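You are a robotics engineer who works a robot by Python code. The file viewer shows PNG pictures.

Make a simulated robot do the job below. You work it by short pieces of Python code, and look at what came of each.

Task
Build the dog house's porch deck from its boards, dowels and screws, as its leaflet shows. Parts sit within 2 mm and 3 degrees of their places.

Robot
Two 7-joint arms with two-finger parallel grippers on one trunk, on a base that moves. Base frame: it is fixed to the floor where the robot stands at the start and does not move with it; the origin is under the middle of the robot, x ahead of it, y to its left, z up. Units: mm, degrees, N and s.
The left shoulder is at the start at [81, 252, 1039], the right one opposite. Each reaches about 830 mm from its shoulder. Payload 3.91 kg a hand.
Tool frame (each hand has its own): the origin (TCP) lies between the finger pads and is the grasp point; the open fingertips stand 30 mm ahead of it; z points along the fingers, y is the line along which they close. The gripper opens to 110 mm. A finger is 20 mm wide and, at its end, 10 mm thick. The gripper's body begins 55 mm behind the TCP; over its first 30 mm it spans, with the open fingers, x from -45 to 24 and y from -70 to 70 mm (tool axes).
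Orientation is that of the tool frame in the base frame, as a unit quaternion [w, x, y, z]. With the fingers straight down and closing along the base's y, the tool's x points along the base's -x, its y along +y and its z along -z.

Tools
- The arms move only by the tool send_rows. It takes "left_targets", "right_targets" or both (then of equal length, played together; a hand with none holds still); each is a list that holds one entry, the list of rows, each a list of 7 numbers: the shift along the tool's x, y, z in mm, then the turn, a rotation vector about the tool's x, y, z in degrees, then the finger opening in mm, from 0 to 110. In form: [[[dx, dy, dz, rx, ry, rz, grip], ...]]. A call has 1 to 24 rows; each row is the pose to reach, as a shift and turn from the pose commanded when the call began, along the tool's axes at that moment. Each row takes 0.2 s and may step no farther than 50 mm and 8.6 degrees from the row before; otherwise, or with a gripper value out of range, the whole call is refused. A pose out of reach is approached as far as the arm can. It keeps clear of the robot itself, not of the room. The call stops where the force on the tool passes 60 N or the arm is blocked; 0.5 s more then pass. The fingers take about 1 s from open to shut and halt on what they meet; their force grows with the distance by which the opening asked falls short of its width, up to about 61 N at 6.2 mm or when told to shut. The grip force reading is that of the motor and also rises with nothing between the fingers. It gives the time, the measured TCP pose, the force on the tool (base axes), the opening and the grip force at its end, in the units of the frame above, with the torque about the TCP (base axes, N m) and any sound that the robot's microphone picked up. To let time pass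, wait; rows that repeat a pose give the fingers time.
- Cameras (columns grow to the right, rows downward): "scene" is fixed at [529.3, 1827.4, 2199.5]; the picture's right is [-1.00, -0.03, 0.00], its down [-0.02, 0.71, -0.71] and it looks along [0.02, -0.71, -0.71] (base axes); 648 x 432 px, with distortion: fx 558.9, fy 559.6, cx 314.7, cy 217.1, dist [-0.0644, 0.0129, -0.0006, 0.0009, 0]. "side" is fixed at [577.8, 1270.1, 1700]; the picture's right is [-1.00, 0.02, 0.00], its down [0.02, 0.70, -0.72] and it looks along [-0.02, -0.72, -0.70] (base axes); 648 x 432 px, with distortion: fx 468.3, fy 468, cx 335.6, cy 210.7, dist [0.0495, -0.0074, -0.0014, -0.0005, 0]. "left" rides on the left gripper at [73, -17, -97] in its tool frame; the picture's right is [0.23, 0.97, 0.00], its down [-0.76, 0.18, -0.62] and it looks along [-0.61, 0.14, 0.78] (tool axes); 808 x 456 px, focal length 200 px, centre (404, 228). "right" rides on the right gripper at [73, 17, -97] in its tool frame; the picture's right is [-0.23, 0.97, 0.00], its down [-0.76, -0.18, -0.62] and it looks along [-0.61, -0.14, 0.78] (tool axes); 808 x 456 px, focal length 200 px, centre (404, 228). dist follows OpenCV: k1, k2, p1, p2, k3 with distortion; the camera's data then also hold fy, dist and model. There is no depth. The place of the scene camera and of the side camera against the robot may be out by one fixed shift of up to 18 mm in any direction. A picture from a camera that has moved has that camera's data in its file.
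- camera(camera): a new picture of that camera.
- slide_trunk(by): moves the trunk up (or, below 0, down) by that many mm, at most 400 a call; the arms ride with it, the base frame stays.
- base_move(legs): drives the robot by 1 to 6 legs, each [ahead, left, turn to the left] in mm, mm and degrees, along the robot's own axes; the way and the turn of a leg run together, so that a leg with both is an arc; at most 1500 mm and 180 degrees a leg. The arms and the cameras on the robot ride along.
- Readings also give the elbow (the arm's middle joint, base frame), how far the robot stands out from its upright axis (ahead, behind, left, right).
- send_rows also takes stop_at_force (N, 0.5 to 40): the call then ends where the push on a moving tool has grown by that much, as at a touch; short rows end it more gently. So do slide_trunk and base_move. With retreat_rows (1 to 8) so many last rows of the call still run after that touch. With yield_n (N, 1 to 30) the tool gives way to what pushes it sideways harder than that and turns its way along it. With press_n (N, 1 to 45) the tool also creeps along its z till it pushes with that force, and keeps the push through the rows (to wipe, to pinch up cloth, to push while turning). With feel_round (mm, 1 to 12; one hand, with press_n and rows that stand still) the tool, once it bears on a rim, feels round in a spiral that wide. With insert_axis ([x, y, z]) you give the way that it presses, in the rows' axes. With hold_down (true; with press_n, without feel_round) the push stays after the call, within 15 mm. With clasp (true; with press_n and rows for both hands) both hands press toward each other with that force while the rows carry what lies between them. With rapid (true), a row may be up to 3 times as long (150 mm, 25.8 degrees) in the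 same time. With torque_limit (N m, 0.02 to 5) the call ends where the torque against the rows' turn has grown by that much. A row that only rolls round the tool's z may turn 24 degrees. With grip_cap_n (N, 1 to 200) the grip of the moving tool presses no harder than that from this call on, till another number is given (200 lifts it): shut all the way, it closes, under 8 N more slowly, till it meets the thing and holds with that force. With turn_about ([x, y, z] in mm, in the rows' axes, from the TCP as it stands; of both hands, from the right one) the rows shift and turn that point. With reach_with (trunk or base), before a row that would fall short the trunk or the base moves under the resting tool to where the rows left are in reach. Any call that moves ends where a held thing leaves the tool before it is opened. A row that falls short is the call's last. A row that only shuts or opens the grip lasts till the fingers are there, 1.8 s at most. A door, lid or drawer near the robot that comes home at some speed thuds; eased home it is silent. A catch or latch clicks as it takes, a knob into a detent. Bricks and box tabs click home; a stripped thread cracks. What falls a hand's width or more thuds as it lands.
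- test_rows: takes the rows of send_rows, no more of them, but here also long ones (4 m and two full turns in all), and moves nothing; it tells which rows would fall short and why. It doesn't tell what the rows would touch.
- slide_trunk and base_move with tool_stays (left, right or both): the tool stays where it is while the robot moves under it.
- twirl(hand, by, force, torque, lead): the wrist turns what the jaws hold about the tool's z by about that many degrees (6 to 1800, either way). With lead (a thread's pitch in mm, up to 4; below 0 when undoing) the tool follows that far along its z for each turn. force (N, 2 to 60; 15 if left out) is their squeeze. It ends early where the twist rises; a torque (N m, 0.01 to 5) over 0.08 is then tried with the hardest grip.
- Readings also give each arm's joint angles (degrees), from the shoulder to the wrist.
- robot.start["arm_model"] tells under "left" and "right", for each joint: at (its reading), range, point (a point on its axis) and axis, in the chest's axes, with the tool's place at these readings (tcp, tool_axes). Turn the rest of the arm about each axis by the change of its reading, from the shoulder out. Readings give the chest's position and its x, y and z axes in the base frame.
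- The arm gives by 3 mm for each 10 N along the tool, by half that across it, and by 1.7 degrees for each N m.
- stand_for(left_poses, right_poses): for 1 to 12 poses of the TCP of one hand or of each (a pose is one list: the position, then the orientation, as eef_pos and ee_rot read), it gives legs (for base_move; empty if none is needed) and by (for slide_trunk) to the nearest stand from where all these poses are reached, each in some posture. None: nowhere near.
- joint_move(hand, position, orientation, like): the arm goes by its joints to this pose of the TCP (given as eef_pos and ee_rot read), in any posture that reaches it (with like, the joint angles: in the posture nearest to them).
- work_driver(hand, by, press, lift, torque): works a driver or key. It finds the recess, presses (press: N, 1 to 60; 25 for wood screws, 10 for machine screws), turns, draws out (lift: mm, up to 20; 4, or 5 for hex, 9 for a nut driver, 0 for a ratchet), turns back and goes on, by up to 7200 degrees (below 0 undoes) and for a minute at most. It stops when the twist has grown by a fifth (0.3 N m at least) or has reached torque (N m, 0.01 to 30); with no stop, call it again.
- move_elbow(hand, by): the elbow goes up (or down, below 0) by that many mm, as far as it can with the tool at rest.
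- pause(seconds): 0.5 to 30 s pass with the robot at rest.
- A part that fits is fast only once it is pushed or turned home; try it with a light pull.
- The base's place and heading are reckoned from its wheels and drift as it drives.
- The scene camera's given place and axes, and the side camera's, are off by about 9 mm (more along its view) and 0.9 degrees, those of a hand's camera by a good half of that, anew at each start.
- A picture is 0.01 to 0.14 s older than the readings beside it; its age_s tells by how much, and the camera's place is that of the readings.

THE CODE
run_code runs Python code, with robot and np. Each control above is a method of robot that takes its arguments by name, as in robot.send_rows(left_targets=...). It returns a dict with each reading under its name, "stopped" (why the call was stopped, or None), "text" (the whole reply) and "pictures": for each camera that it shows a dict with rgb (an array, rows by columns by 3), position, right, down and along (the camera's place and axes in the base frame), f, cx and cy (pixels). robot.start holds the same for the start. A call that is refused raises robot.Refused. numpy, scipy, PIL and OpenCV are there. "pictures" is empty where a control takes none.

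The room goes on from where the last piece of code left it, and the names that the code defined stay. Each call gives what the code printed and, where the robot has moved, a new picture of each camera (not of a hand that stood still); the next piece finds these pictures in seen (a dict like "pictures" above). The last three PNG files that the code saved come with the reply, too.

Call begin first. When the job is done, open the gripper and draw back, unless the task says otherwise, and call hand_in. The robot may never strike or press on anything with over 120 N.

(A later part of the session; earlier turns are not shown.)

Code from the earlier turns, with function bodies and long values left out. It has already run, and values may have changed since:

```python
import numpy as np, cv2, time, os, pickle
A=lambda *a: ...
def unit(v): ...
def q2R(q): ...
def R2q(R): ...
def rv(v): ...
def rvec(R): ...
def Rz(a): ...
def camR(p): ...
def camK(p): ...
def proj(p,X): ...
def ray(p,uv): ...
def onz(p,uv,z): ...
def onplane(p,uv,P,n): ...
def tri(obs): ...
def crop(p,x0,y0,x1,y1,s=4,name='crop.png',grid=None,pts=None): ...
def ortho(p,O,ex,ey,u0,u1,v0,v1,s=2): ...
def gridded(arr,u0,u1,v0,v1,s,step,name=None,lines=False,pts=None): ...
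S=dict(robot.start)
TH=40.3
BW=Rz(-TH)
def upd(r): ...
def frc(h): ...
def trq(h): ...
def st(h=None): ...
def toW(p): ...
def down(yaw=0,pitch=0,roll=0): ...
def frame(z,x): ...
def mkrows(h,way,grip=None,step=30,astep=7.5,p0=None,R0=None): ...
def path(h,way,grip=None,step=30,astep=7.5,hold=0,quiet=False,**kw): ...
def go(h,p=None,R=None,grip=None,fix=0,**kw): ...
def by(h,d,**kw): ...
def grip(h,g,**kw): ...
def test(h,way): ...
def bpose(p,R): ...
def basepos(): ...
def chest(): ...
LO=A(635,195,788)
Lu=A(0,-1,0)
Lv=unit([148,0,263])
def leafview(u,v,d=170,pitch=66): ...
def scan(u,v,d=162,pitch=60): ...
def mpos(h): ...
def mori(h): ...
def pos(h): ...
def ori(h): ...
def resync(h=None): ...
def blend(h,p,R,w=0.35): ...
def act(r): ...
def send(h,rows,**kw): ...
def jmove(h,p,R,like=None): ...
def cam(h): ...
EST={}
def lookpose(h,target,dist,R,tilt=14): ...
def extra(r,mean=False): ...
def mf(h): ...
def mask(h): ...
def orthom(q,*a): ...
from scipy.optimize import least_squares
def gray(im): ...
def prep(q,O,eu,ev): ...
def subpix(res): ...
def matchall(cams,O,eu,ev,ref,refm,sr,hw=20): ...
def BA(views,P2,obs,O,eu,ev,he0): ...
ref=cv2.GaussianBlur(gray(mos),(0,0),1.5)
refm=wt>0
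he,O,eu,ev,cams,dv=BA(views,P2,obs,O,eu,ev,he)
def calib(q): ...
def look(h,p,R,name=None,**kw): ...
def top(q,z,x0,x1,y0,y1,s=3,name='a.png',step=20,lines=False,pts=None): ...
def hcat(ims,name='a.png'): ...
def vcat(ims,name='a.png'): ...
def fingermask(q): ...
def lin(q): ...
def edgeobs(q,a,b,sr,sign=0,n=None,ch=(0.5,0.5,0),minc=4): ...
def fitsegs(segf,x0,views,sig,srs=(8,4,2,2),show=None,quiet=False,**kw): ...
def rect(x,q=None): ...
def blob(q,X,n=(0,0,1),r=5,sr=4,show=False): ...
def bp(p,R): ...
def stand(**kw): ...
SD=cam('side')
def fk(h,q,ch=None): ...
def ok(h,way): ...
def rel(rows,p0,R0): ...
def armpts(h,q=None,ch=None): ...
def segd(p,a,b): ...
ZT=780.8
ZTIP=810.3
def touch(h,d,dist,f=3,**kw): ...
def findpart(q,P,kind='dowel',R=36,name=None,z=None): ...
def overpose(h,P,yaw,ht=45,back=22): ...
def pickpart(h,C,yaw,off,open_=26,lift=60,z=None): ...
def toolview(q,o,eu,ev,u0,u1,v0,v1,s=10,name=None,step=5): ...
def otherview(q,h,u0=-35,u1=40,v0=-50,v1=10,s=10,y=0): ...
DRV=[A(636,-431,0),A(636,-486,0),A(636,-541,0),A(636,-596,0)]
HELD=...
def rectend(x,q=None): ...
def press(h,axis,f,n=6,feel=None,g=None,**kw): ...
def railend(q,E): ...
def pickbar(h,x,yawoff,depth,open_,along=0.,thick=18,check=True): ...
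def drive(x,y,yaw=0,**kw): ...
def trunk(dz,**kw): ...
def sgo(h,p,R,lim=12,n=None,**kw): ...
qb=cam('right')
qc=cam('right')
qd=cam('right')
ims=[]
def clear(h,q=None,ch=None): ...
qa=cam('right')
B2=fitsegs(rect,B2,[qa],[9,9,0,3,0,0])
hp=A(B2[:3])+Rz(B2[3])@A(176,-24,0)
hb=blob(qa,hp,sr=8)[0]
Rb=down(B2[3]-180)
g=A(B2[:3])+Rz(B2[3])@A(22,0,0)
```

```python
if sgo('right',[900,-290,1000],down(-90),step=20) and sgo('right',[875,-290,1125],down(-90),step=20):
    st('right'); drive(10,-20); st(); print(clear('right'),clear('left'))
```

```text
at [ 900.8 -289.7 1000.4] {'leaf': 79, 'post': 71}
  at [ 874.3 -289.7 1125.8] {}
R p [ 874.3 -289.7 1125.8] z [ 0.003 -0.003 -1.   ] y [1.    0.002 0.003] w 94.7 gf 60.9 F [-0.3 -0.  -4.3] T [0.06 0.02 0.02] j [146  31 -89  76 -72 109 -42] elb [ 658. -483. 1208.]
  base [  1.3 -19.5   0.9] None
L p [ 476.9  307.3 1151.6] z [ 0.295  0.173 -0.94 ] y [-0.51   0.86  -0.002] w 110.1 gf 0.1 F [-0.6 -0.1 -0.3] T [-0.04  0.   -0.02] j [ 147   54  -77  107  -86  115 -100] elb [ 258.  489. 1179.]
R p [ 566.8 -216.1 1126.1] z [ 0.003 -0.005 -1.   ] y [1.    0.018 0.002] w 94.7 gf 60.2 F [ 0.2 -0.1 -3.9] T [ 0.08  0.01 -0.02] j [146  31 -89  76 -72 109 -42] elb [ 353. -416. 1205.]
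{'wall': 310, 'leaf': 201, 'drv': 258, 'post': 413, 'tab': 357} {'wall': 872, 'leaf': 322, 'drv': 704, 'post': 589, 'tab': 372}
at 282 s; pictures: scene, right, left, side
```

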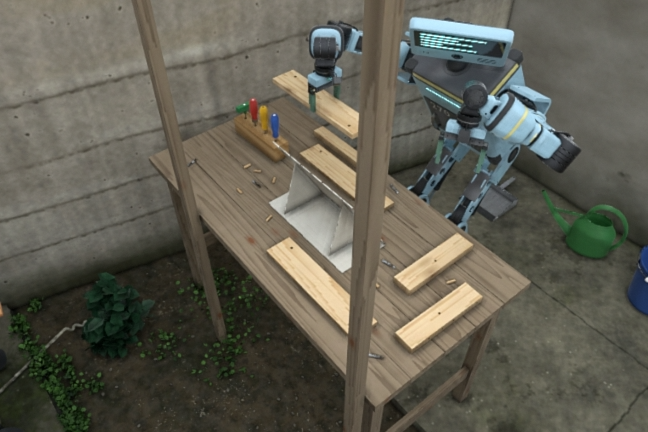

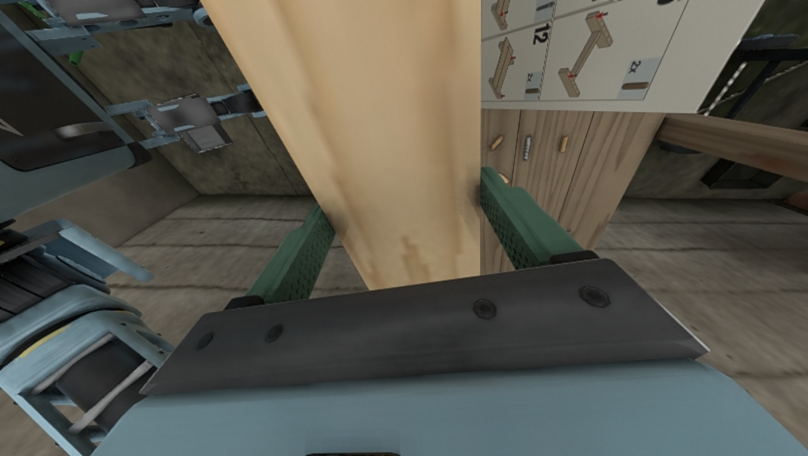

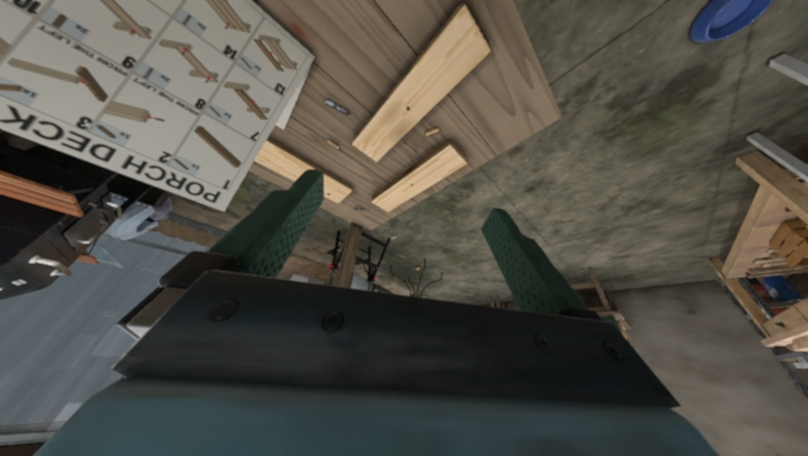

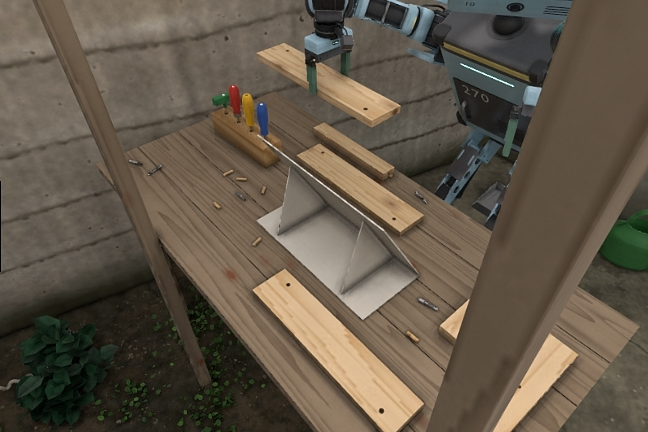

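```python
BO=np.zeros(3)
def mpos(h): return BW@A(S[h+'_eef_pos'])+BO
def toW(p):
    q=dict(p)
    for k in('position','right','down','along'): q[k]=BW@A(p[k])
    q['position']=q['position']+BO
    return q
def bpose(p,R): return [float(x) for x in BW.T@(A(p)-BO)],R2q(BW.T@R)
def basepos():
    b=S['robot x, y, heading']; p=BW@A(b[0],b[1],0)+BO; return A(p[0],p[1],b[2]-TH)
def chest(): return BW@A(S['chest position'])+BO, BW@A(S['chest axes']).T
def st(h=None):
    for hh in ([h] if h else ['left','right']):
        R=ori(hh)
        print(hh[0].upper(),'p',pos(hh).round(1),'z',np.array2string(R[:,2],precision=3),'y',np.array2string(R[:,1],precision=3),'w',S[hh+'_width'],'F',frc(hh).round(1),'T',trq(hh).round(2),'j',np.round(S[hh+'_joint angles']).astype(int),'elb',(BW@A(S[hh+'_elbow'])+BO).round(0))
LEAF=dict(O=O.copy(),eu=eu.copy(),ev=ev.copy(),ref=ref.copy(),refm=refm.copy())
def shiftW(dx,dy,da,about):
    global BW,BO,TH
    Rr=Rz(da); t=A(about)-Rr@A(about)+A(dx,dy,0)
    BW=Rr@BW; BO=Rr@BO+t; TH-=da
    for h in EST: EST[h]=(Rr@EST[h][0]+t,Rr@EST[h][1])
def localize(qs,apply=True):
    c0=LEAF['O']+LEAF['eu']*210+LEAF['ev']*150; P=[];UV=[];K=[]
    for k,q in enumerate(qs):
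        P2,obs=matchall([q],LEAF['O'],LEAF['eu'],LEAF['ev'],LEAF['ref'],LEAF['refm'],36)
        for o in obs: P.append(LEAF['O']+LEAF['eu']*P2[int(o[1]),0]+LEAF['ev']*P2[int(o[1]),1]); UV.append(o[2:]); K.append(k)
    if len(P)<10: print('  localize: too few',len(P)); return
    P=A(P); UV=A(UV); K=np.array(K)
    def res(x):
        X=(P-c0-A(x[0],x[1],x[3]))@Rz(x[2])+c0; o=[(proj(q,X[K==k])-UV[K==k]).ravel() for k,q in enumerate(qs) if (K==k).any()]
        return np.concatenate(o+[[x[3]*0.5]])
    r=least_squares(res,np.zeros(4),loss='cauchy',f_scale=0.7); x=r.x
    print('  localize n',len(P),'shift',x.round(2),'med',np.median(abs(r.fun)).round(2))
    if apply and np.median(abs(r.fun))<0.5: shiftW(x[0],x[1],x[2],c0)
    return x
s=2.0
go('left',[480,280,1060],down(0,25)); localize([cam('left')])
gR=down(-90); c=A(526,-148,0)-gR@HELD['right'][0]
if sgo('right',[c[0],c[1],950],gR,step=20) and sgo('right',[c[0],c[1],845],gR,step=15,fix=2):
    touch('right',[0,0,-1],20,4); grip('right',110); by('right',[0,0,80])
```

```text
off by [ 2.8 -1.7  0.1] 0.4
  localize n 84 shift [-4.1  -3.51 -0.38 -0.46] med 0.07
  at [ 525.1 -126.5  949. ] {}
  at [ 526.1 -125.1  844.5] {}
  touch: force [ 527.3 -126.7  833.6] [ 0.1  0.2 -2.5]
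at 294 s; pictures: scene, right, left, side
```

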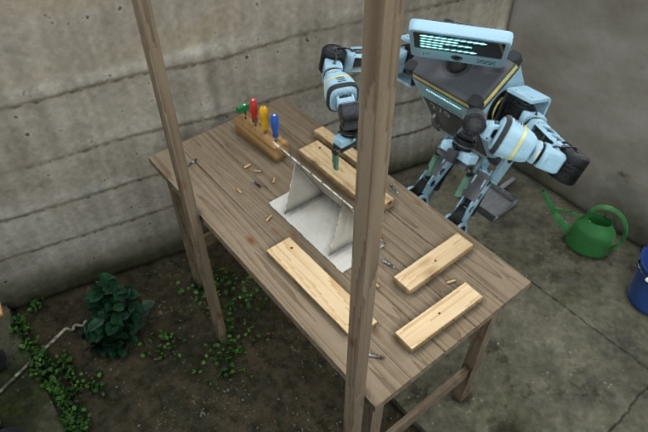

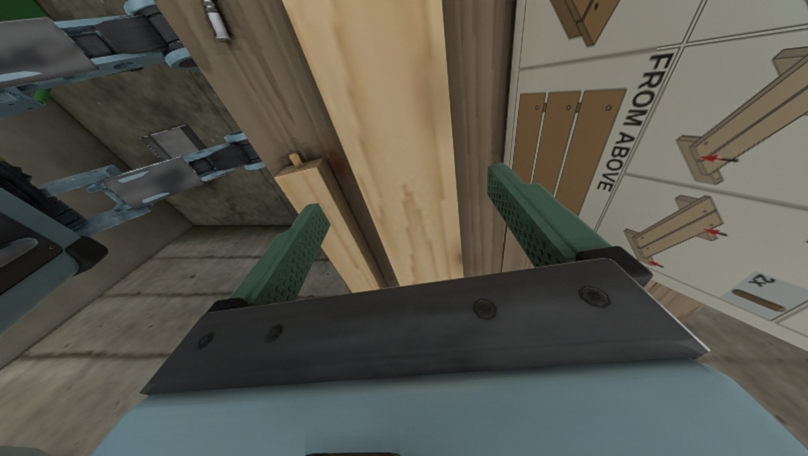

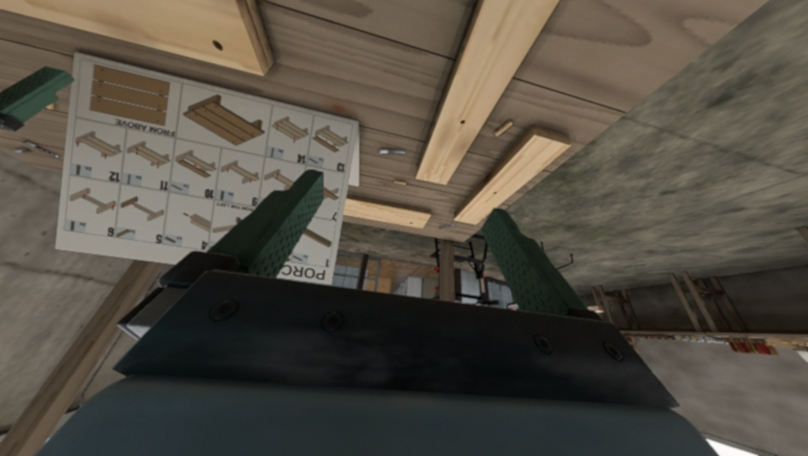

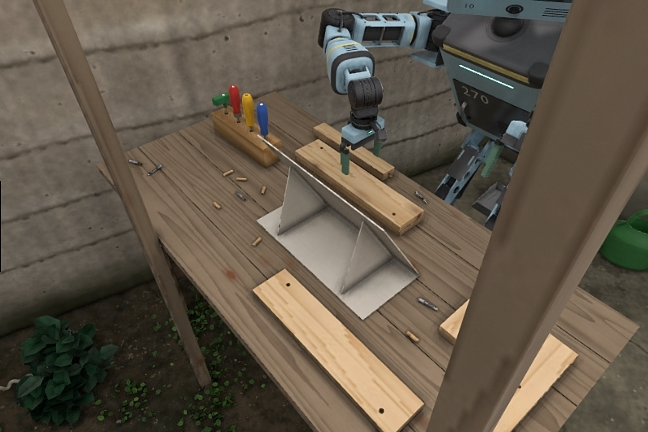

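```python
def relp(x,y,z):
    b=basepos(); return A(b[0],b[1],0)+Rz(b[2])@A(x,y,z)
def travel(h,z=1150):
    sg=1 if h=='left' else -1; b=basepos()
    p=pos(h)
    if p[2]<1000: sgo(h,[p[0],p[1],1000],ori(h))
    return sgo(h,relp(470,sg*300,z),down(b[2]+sg*40,18))
travel('right'); travel('left')
drive(310,200); print(clear('left'),clear('right'))
sgo('left',[860,400,1050],down(40,5)); qa=cam('left')
sgo('left',[900,400,930],down(88,0)); qb=cam('left')
top(qa,ZT+4,660,1060,100,620,2.2,'a.png',50,True); st('left')
```

```text
at [ 526.4 -126.3  999.9] {}
  at [ 469.6 -314.6 1151. ] {}
  at [ 464.5  286.3 1149.8] {}
  base [307.6 196.8   0.5] None
{'wall': 1158, 'leaf': 267, 'drv': 845, 'post': 230, 'tab': 234} {'wall': 477, 'leaf': 147, 'drv': 190, 'post': 332, 'tab': 234}
  at [ 859.7  399.4 1051. ] {}
  at [898.9 397.  930.6] {}
L p [899.1 397.3 930.1] z [ 0.001  0.    -1.   ] y [-0.999  0.041 -0.001] w 110.1 F [-0.7 -0.5 -0.4] T [-0.02 -0.01  0.  ] j [129  32 -95  81 -84  90 -45] elb [ 671.  606. 1118.]
at 312 s; pictures: scene, right, left, side, a.png
```

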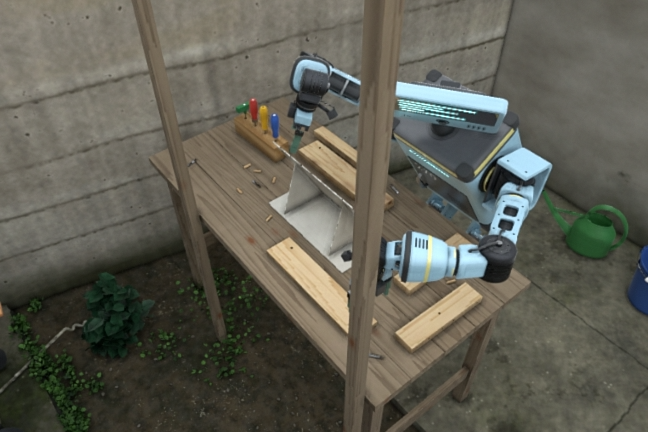

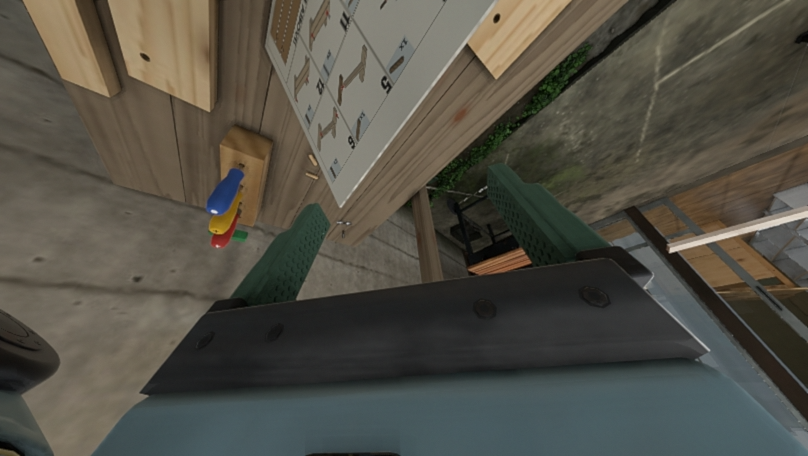

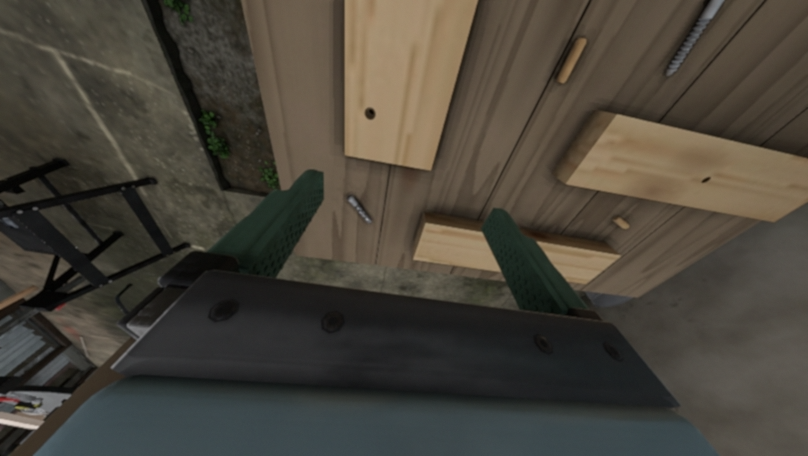

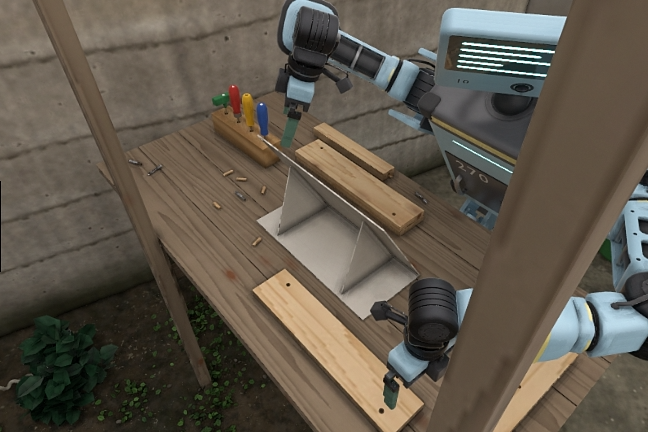

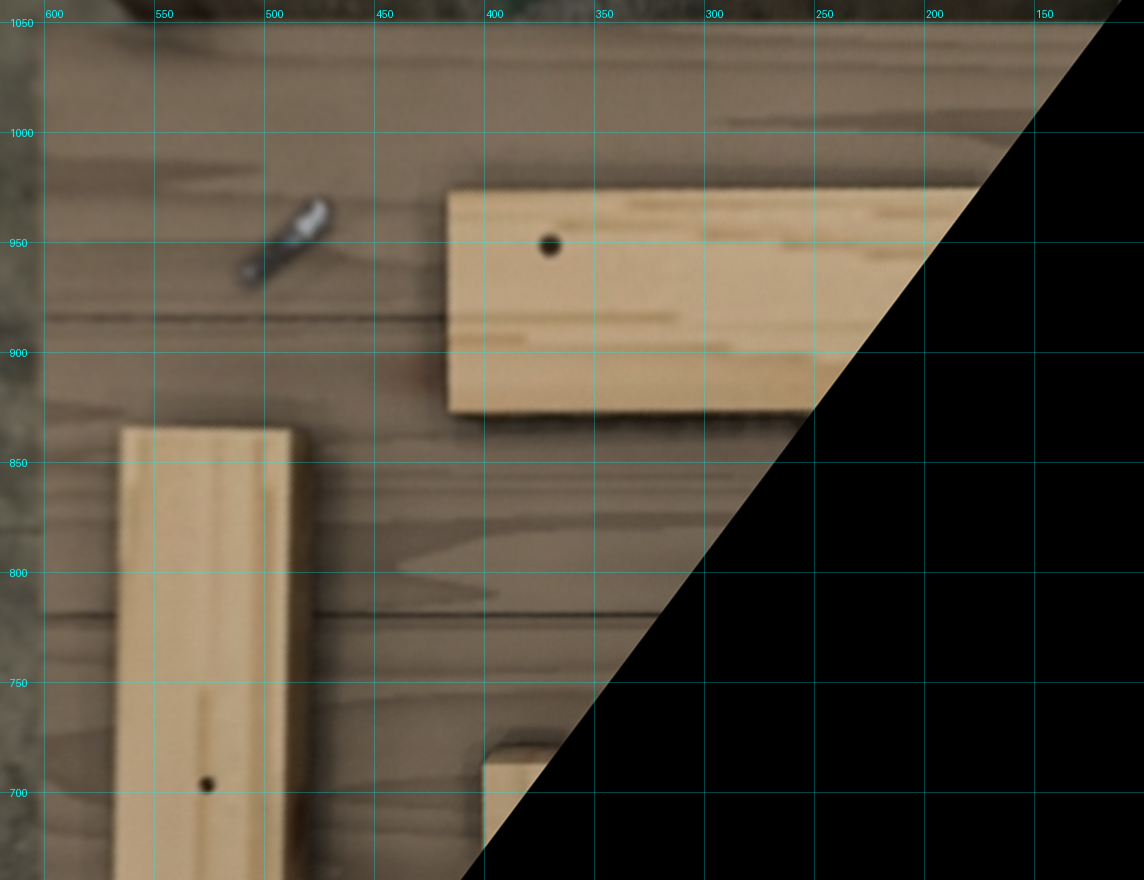

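```python
B1=fitsegs(rect,[920,198,799,90.3,440,95.2],[qa,qb],[9,9,0,3,0,0])
BE2=fitsegs(rect,[712,523,809,-0.7,300,70],[qa,qb],[9,9,0,3,0,0])
def layhere(h,P,yaw,z=None,open_=22):
    zt=ZTIP if z is None else z+29.5
    go(h,[P[0],P[1],zt+25],down(yaw),fix=1,quiet=True); go(h,[P[0],P[1],zt+6],down(yaw),step=6,quiet=True)
    touch(h,[0,0,-1],10,1.5)
    w=S[h+'_width']
    send(h,[[0,0,0,0,0,0,float(g)] for g in (w+0.5,w+3.5,w+3.5,w+3.5,w+3.5,w+7,w+7,open_,open_)])
    by(h,[0,0,45],step=10,quiet=True)
grip('left',50)
p,R=overpose('left',A(949,491,ZT),132)
if sgo('left',p,R,fix=1):
    q=cam('left'); C,d,img=findpart(q,(949,491),'screw',name='a.png'); st('left')
```

```text
fit [920.35 192.14 799.    90.9  440.    95.2 ] n 116 med 0.42 inl 0.95
fit [710.73 515.26 809.    -1.04 300.    70.  ] n 206 med 0.3 inl 1.0
  at [911.5 517.7 856.4] {'post': 64}
  screw at [947.4 490.2 784.8] dir -51.4 score 0.34
L p [911.1 517.1 857.2] z [ 0. -0. -1.] y [-0.742 -0.671 -0.   ] w 50.4 F [ 0.4  0.7 -0.2] T [ 0.04 -0.   -0.01] j [122  43 -97  77 -88  84 -15] elb [ 641.  661. 1080.]
at 316 s; pictures: scene, left, side, a.png
```

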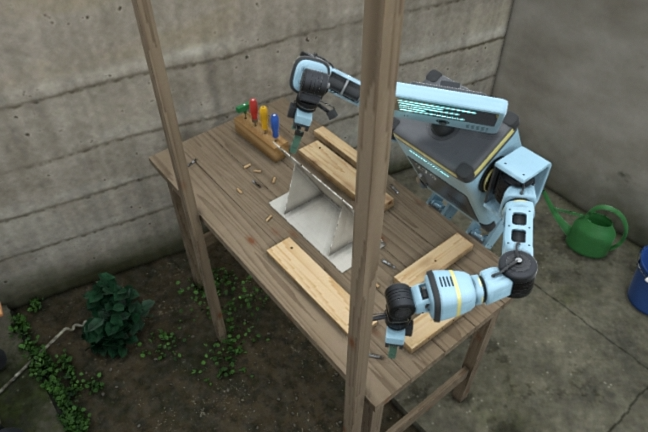

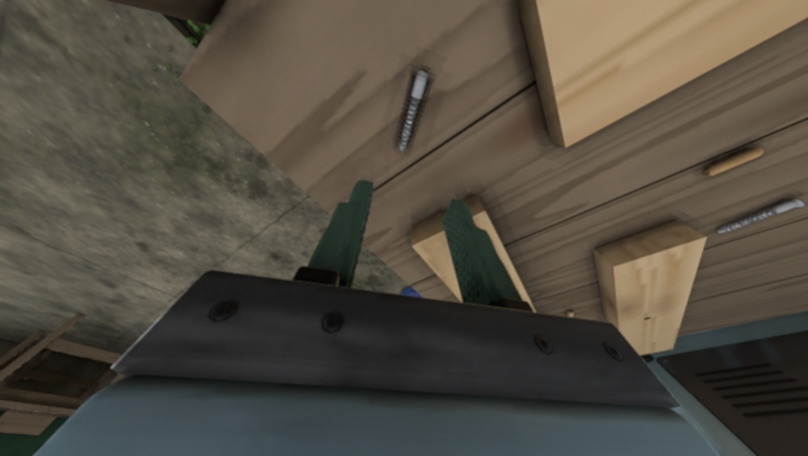

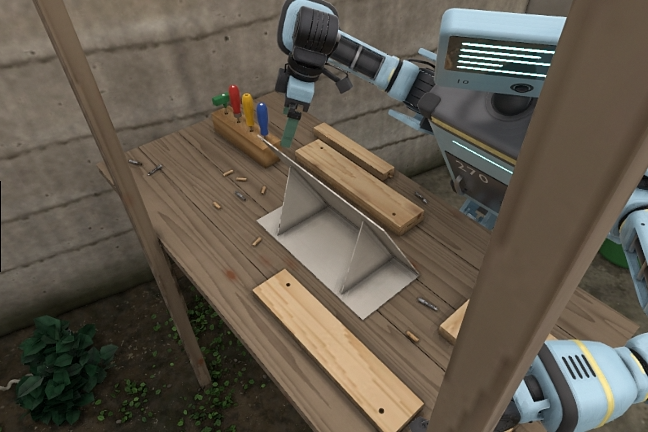

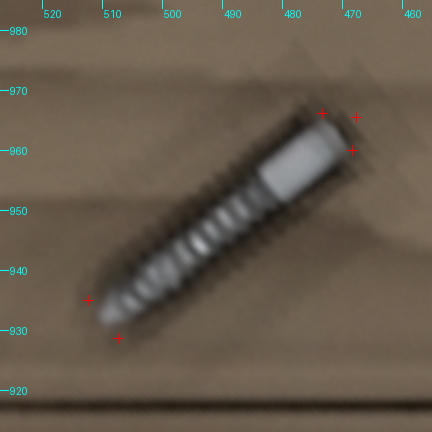

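```python
pickpart('left',C,128.6,-8)
q=cam('left'); i1=toolview(q,[0,0,26],[0,1,0],[1,0,0],-20,20,-40,30,8)
if S['left_width']>2 and sgo('left',[780,390,870],down(60)):
    layhere('left',(775,385),60)
    p,R=overpose('left',A(779,392,ZT),60); q=look('left',p,R); C,d,img=findpart(q,(779,392),'screw')
    hcat([i1,img])
```

```text
touch: force [952.5 482.5 809.5] [-0.3 -1.2  0.1]
  width 5.3 gf 60.8 [-0.8 -0.1 -1.2]
  lifted width 5.3
  at [778.7 388.8 870. ] {}
  touch: force [775.1 386.2 809.9] [-0.4 -0.6  0.7]
  screw at [780.9 393.8 784.8] dir -119.8 score 0.36
at 335 s; pictures: scene, left, side, a.png
```

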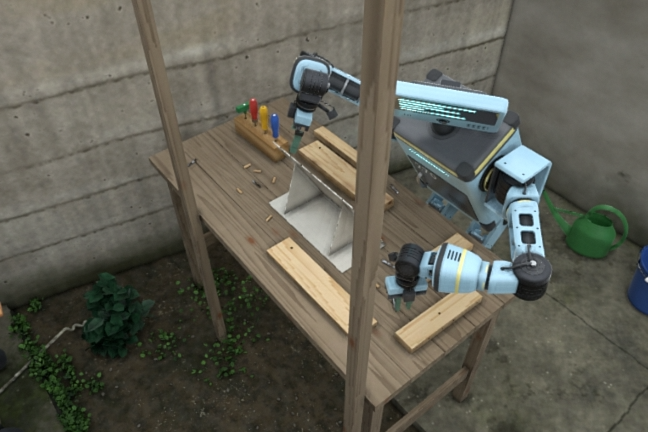

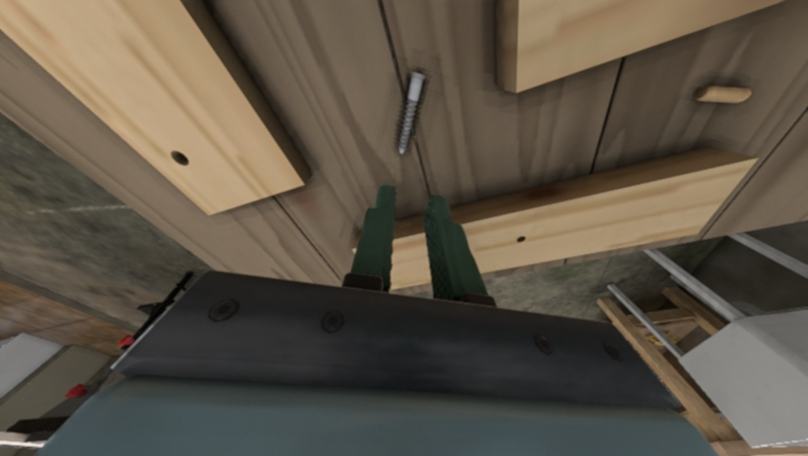

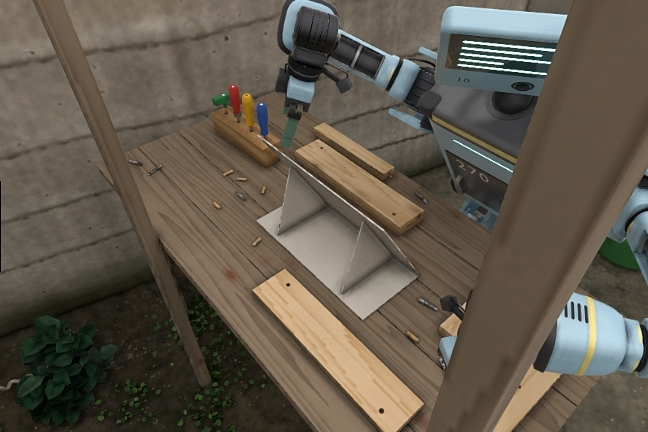

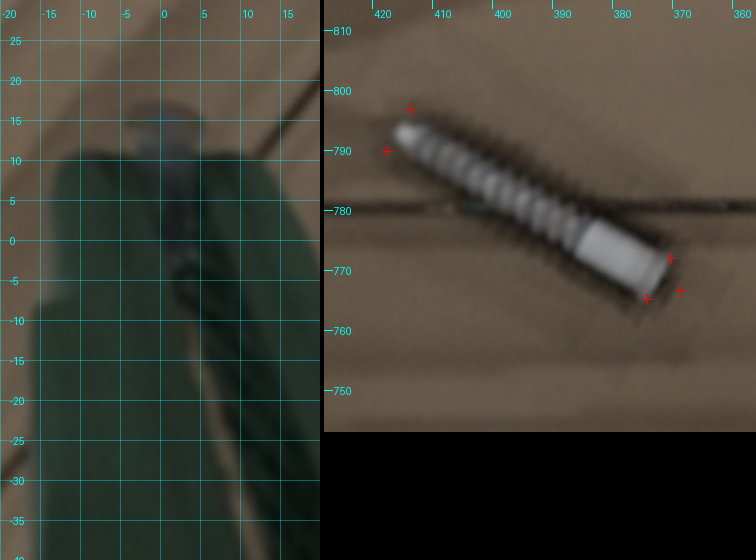

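```python
sgo('left',[860,380,900],down(90),grip=110); qa=cam('left')
sgo('left',[915,300,880],down(90.9)); qb=cam('left')
B1=fitsegs(rect,B1,[qa,qb],[9,9,0,3,0,0])
hp=A(B1[:3])+Rz(B1[3])@A(176,-24,0); print(blob(qa,hp,sr=6)[0]-hp)
g=A(B1[:3])+Rz(B1[3])@A(10,0,0)
if sgo('left',g+[0,0,60],down(B1[3])) and pickbar('left',B1,0,14,110,along=10):
    by('left',[0,0,25],step=6); st('left'); print(clear('left'))
    if sgo('left',[915,260,1000],down(90),step=20) and sgo('left',[875,300,1125],down(90),step=20): st()
```

```text
at [859.6 379.9 899.9] {}
  at [916.2 299.9 879.5] {}
fit [919.75 192.55 799.    90.43 440.    95.2 ] n 123 med 0.23 inl 1.0
[-0.06 -0.07  0.  ]
  at [918.3 203.3 859.2] {'leaf': 38}
  recheck across -0.1 along 0.0 yaw 0.12
  width 94.4 held [10.3  0.  25.7]
L p [920.4 202.8 840.7] z [ 0.003  0.003 -1.   ] y [-1.    -0.011 -0.003] w 94.4 F [-0.8  0.  -4.7] T [ 0.05  0.01 -0.02] j [117   0 -94  52 -91  85 -37] elb [ 708.  421. 1057.]
{'wall': 1021, 'leaf': 36, 'drv': 591, 'post': 260, 'tab': 102}
  at [915.5 259.6 999.8] {}
  at [ 875.9  296.1 1123.8] {}
L p [ 875.9  296.1 1123.8] z [-0.001  0.006 -1.   ] y [-1.    -0.002  0.001] w 94.4 F [-0.4  0.5 -3.2] T [0.03 0.05 0.  ] j [145  15 -88  65 -72 107 -37] elb [ 674.  509. 1220.]
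R p [ 777.   -97.6 1149.8] z [ 0.242 -0.194 -0.951] y [0.636 0.772 0.005] w 109.7 F [-0.  -0.4  0.6] T [ 0.01 -0.03 -0.01] j [155  52 -88 108 -80 112 -86] elb [ 572. -298. 1214.]
at 351 s; pictures: scene, left, side
```

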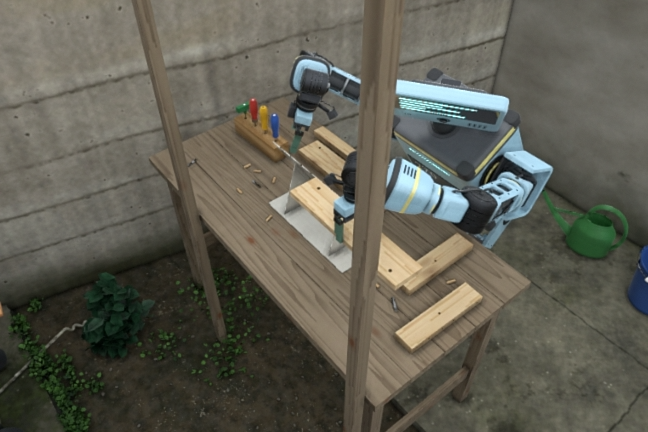

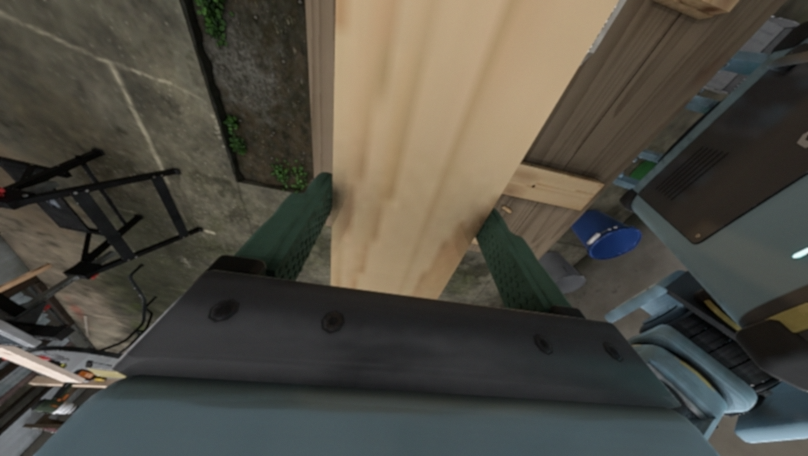

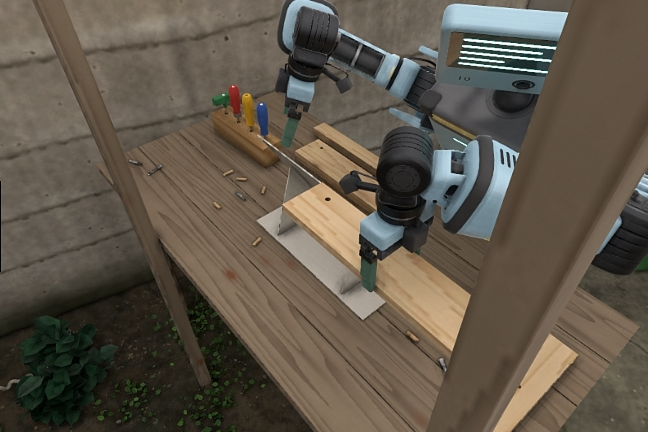

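```python
drive(40,-50); print(clear('left'),clear('right'))
sgo('right',[520,-380,1130],down(10,25)); localize([cam('right')])
gR=down(90); c=A(526,-148,0)-gR@HELD['left'][0]; print(c)
if sgo('left',[535,200,940],gR,step=20) and sgo('left',[c[0],c[1],900],gR,step=20) and sgo('left',[c[0],c[1],863],gR,step=15,fix=2):
    touch('left',[0,0,-1],20,4); grip('left',110); by('left',[0,0,70]); st()
```

```text
base [ 37.1 -47.4   0.8] None
{'wall': 799, 'leaf': 173, 'drv': 436, 'post': 495, 'tab': 354} {'wall': 173, 'leaf': 288, 'drv': 254, 'post': 484, 'tab': 361}
  at [ 519.5 -379.8 1130.3] {}
  localize n 86 shift [-3.73 -6.27 -0.36  0.85] med 0.06
[ 526.   -137.66   25.72]
  at [535.  198.6 940.1] {}
  at [ 526.3 -137.8  900.3] {}
  at [ 526.2 -137.6  862.7] {}
  touch: force [ 525.4 -138.2  851.5] [-0.4  0.2 -1.8]
L p [ 525.2 -136.9  921.7] z [ 0.  0. -1.] y [-1.    -0.003  0.   ] w 109.6 F [-0.2  0.7  0.4] T [-0.01 -0.01  0.03] j [126  -3 -92  76 -85  89 -12] elb [ 435.  157. 1115.]
R p [ 513.2 -384.6 1130. ] z [ 0.417  0.074 -0.906] y [-0.169  0.986  0.003] w 109.7 F [ 0.2 -0.3  0.8] T [-0.01 -0.    0.  ] j [ 148   68  -81  114  -82   96 -142] elb [ 250. -597. 1158.]
at 375 s; pictures: scene, right, left, side
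```

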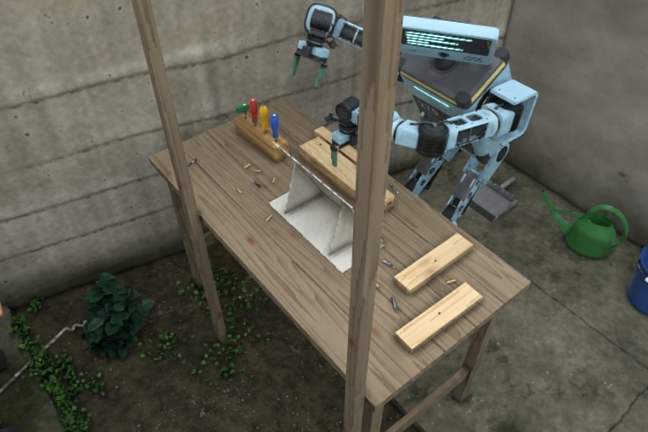

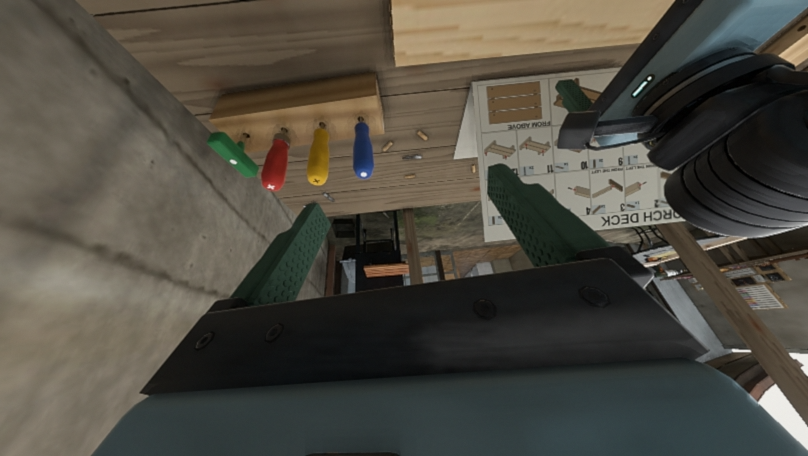

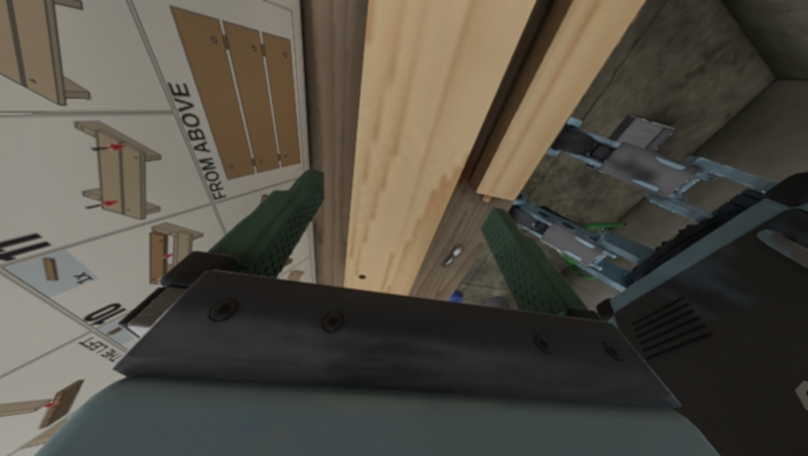

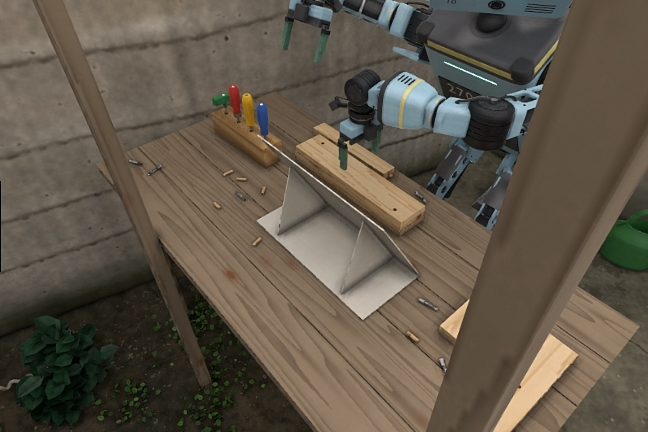

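```python
travel('left'); travel('right')
drive(130,400)
sgo('right',[560,60,1120],down(0,25)); localize([cam('right')])
sgo('left',[600,450,960],down(10,5)); qa=cam('left')
sgo('left',[520,400,900],down(0,0)); qb=cam('left')
BE1=fitsegs(rect,[571,359,809,0.3,300,70],[qa,qb],[9,9,0,3,0,0]); BE2=fitsegs(rect,[711,515,809,-1,300,70],[qa,qb],[9,9,0,3,0,0])
print(blob(qb,A(BE1[0],BE1[1]+3,809),r=4)[:2],blob(qa,A(BE2[0],BE2[1]-3,809),r=4)[:2])
top(qa,ZT,480,900,150,640,2.5,'a.png',20); st()
```

```text
at [ 525.2 -137.  1000.4] {}
  at [ 500.4  253.8 1149.9] {}
  at [ 505.8 -346.  1150. ] {}
  base [127.3 412.1   1.8] None
  at [ 559.2   59.8 1120.1] {}
  localize n 112 shift [-0.62  1.59 -0.24  0.51] med 0.04
  at [600.3 449.4 961.4] {}
  at [521.2 399.5 903.2] {}
fit [570.4  359.62 809.     0.34 300.    70.  ] n 189 med 0.14 inl 0.86
fit [712.68 514.99 809.    -1.08 300.    70.  ] n 132 med 0.31 inl 0.96
(array([569.75, 362.54, 809.  ]), np.float32(7.0597534)) (array([713.23, 512.7 , 809.  ]), np.float32(7.4492564))
L p [520.6 399.8 903.3] z [-0.001 -0.002 -1.   ] y [-0.001  1.    -0.002] w 109.6 F [ 0.   0.  -0.3] T [-0.03  0.03 -0.01] j [125  11 -93 108 -87  87 -84] elb [ 522.  707. 1107.]
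R p [ 558.8   61.9 1120.3] z [ 0.42  -0.001 -0.907] y [0.005 1.    0.001] w 109.7 F [-0.2 -0.4  0.5] T [ 0.03  0.02 -0.01] j [ 148   76  -79  123  -82  102 -129] elb [ 312. -148. 1143.]
at 401 s; pictures: scene, right, left, side, a.png
```

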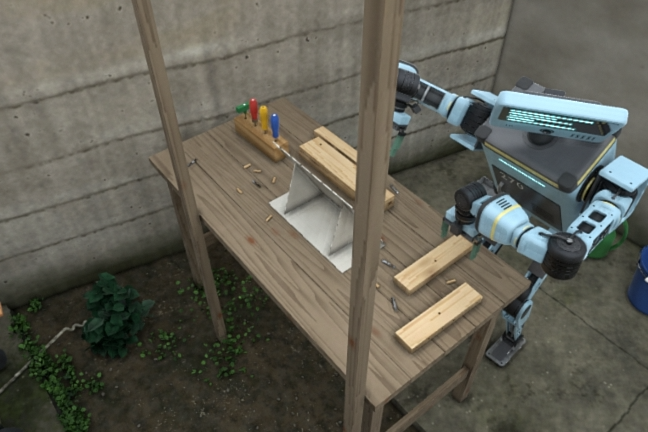

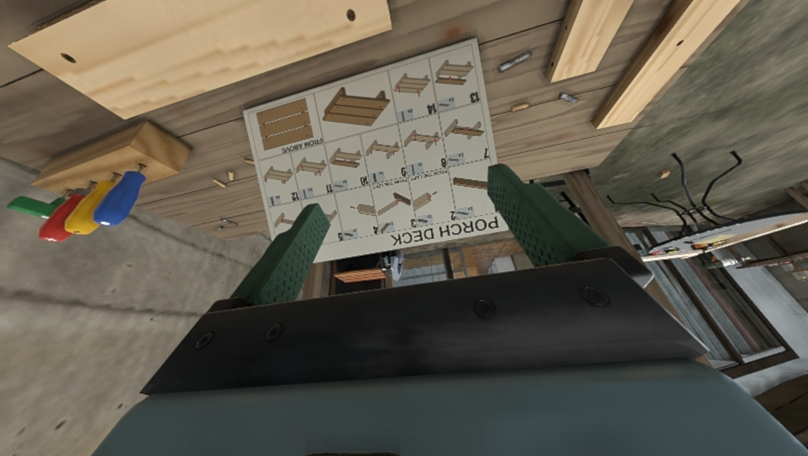

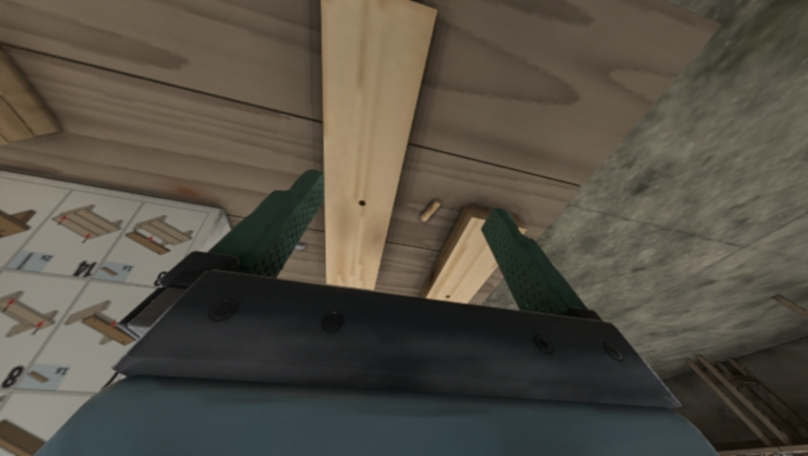

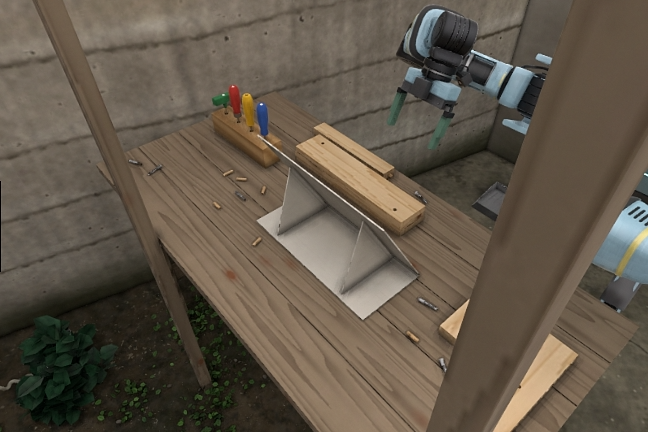

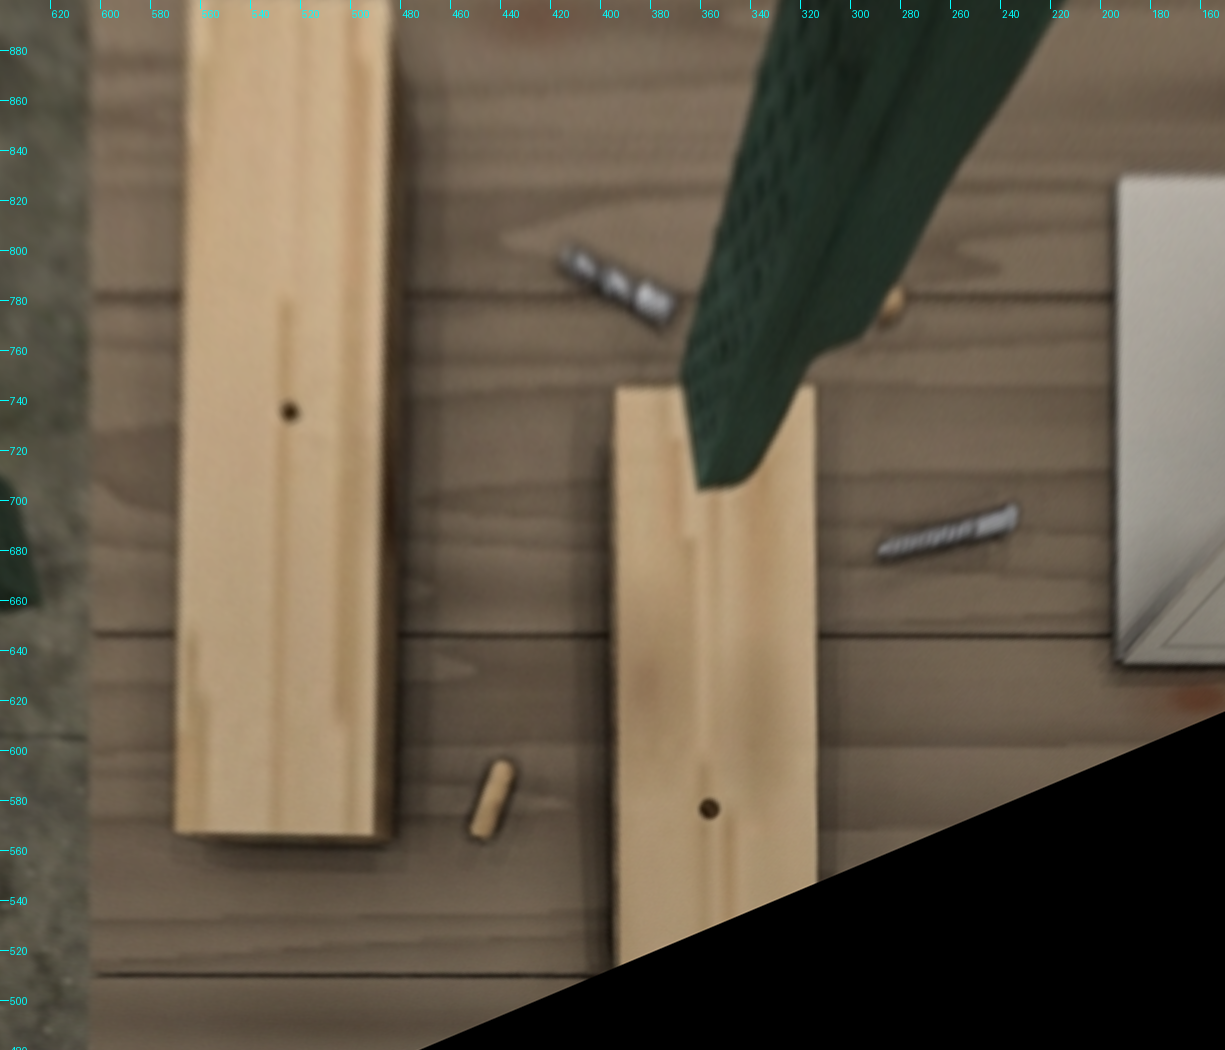

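```python
def held(h):
    p,R=EST[h]; return p+R@HELD[h][0],R@HELD[h][1]
if pickbar('left',BE1,0,24,90,along=50,thick=28):
    by('left',[0,0,30],step=6); sgo('left',[635,420,930],down(0))
    Rh=rv([-90,0,0])@down(0)
    sgo('left',[640,440,935],Rh,fix=1); st('left'); print(held('left'))
    c,Rb=held('left')
    sgo('right',[500,250,1080],down(0,5)); sgo('right',[c[0]-55,c[1],1030],down(0),fix=1); qa=cam('right')
    TB=fitsegs(rect,[c[0],c[1],c[2]+35,0,300,28],[qa],[5,5,3,2,0,0])
    top(qa,TB[2],420,760,380,460,4,'a.png',20,pts=[s_[0] for s_ in rect(TB)])
```

```text
off by [-3.7  0.2  1.9] 0.5
  recheck across -0.4 along -0.2 yaw -0.3
  off by [ 3.9 -0.5 -1.2] 0.2
  width 69.7 held [53.6  0.  18.5]
  at [635.7 419.5 929.6] {}
  at [640.1 440.1 935. ] {'tab': 37}
L p [640.1 440.1 935. ] z [ 0.001 -1.    -0.   ] y [ 0.  0. -1.] w 69.7 F [-0.4 -0.3 -2.7] T [ 0.07 -0.18  0.  ] j [  75   32  -51   96  -49   46 -163] elb [407. 828. 887.]
(array([586.54, 421.6 , 934.98]), array([[ 1.,  0.,  0.],
       [-0.,  0.,  1.],
       [ 0., -1.,  0.]]))
  at [ 495.5  250.3 1079.3] {}
  at [ 531.7  421.4 1030.1] {}
fit [587.27 421.7  976.8   -0.26 300.    28.  ] n 81 med 0.15 inl 1.0
at 422 s; pictures: scene, right, left, side, a.png
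```

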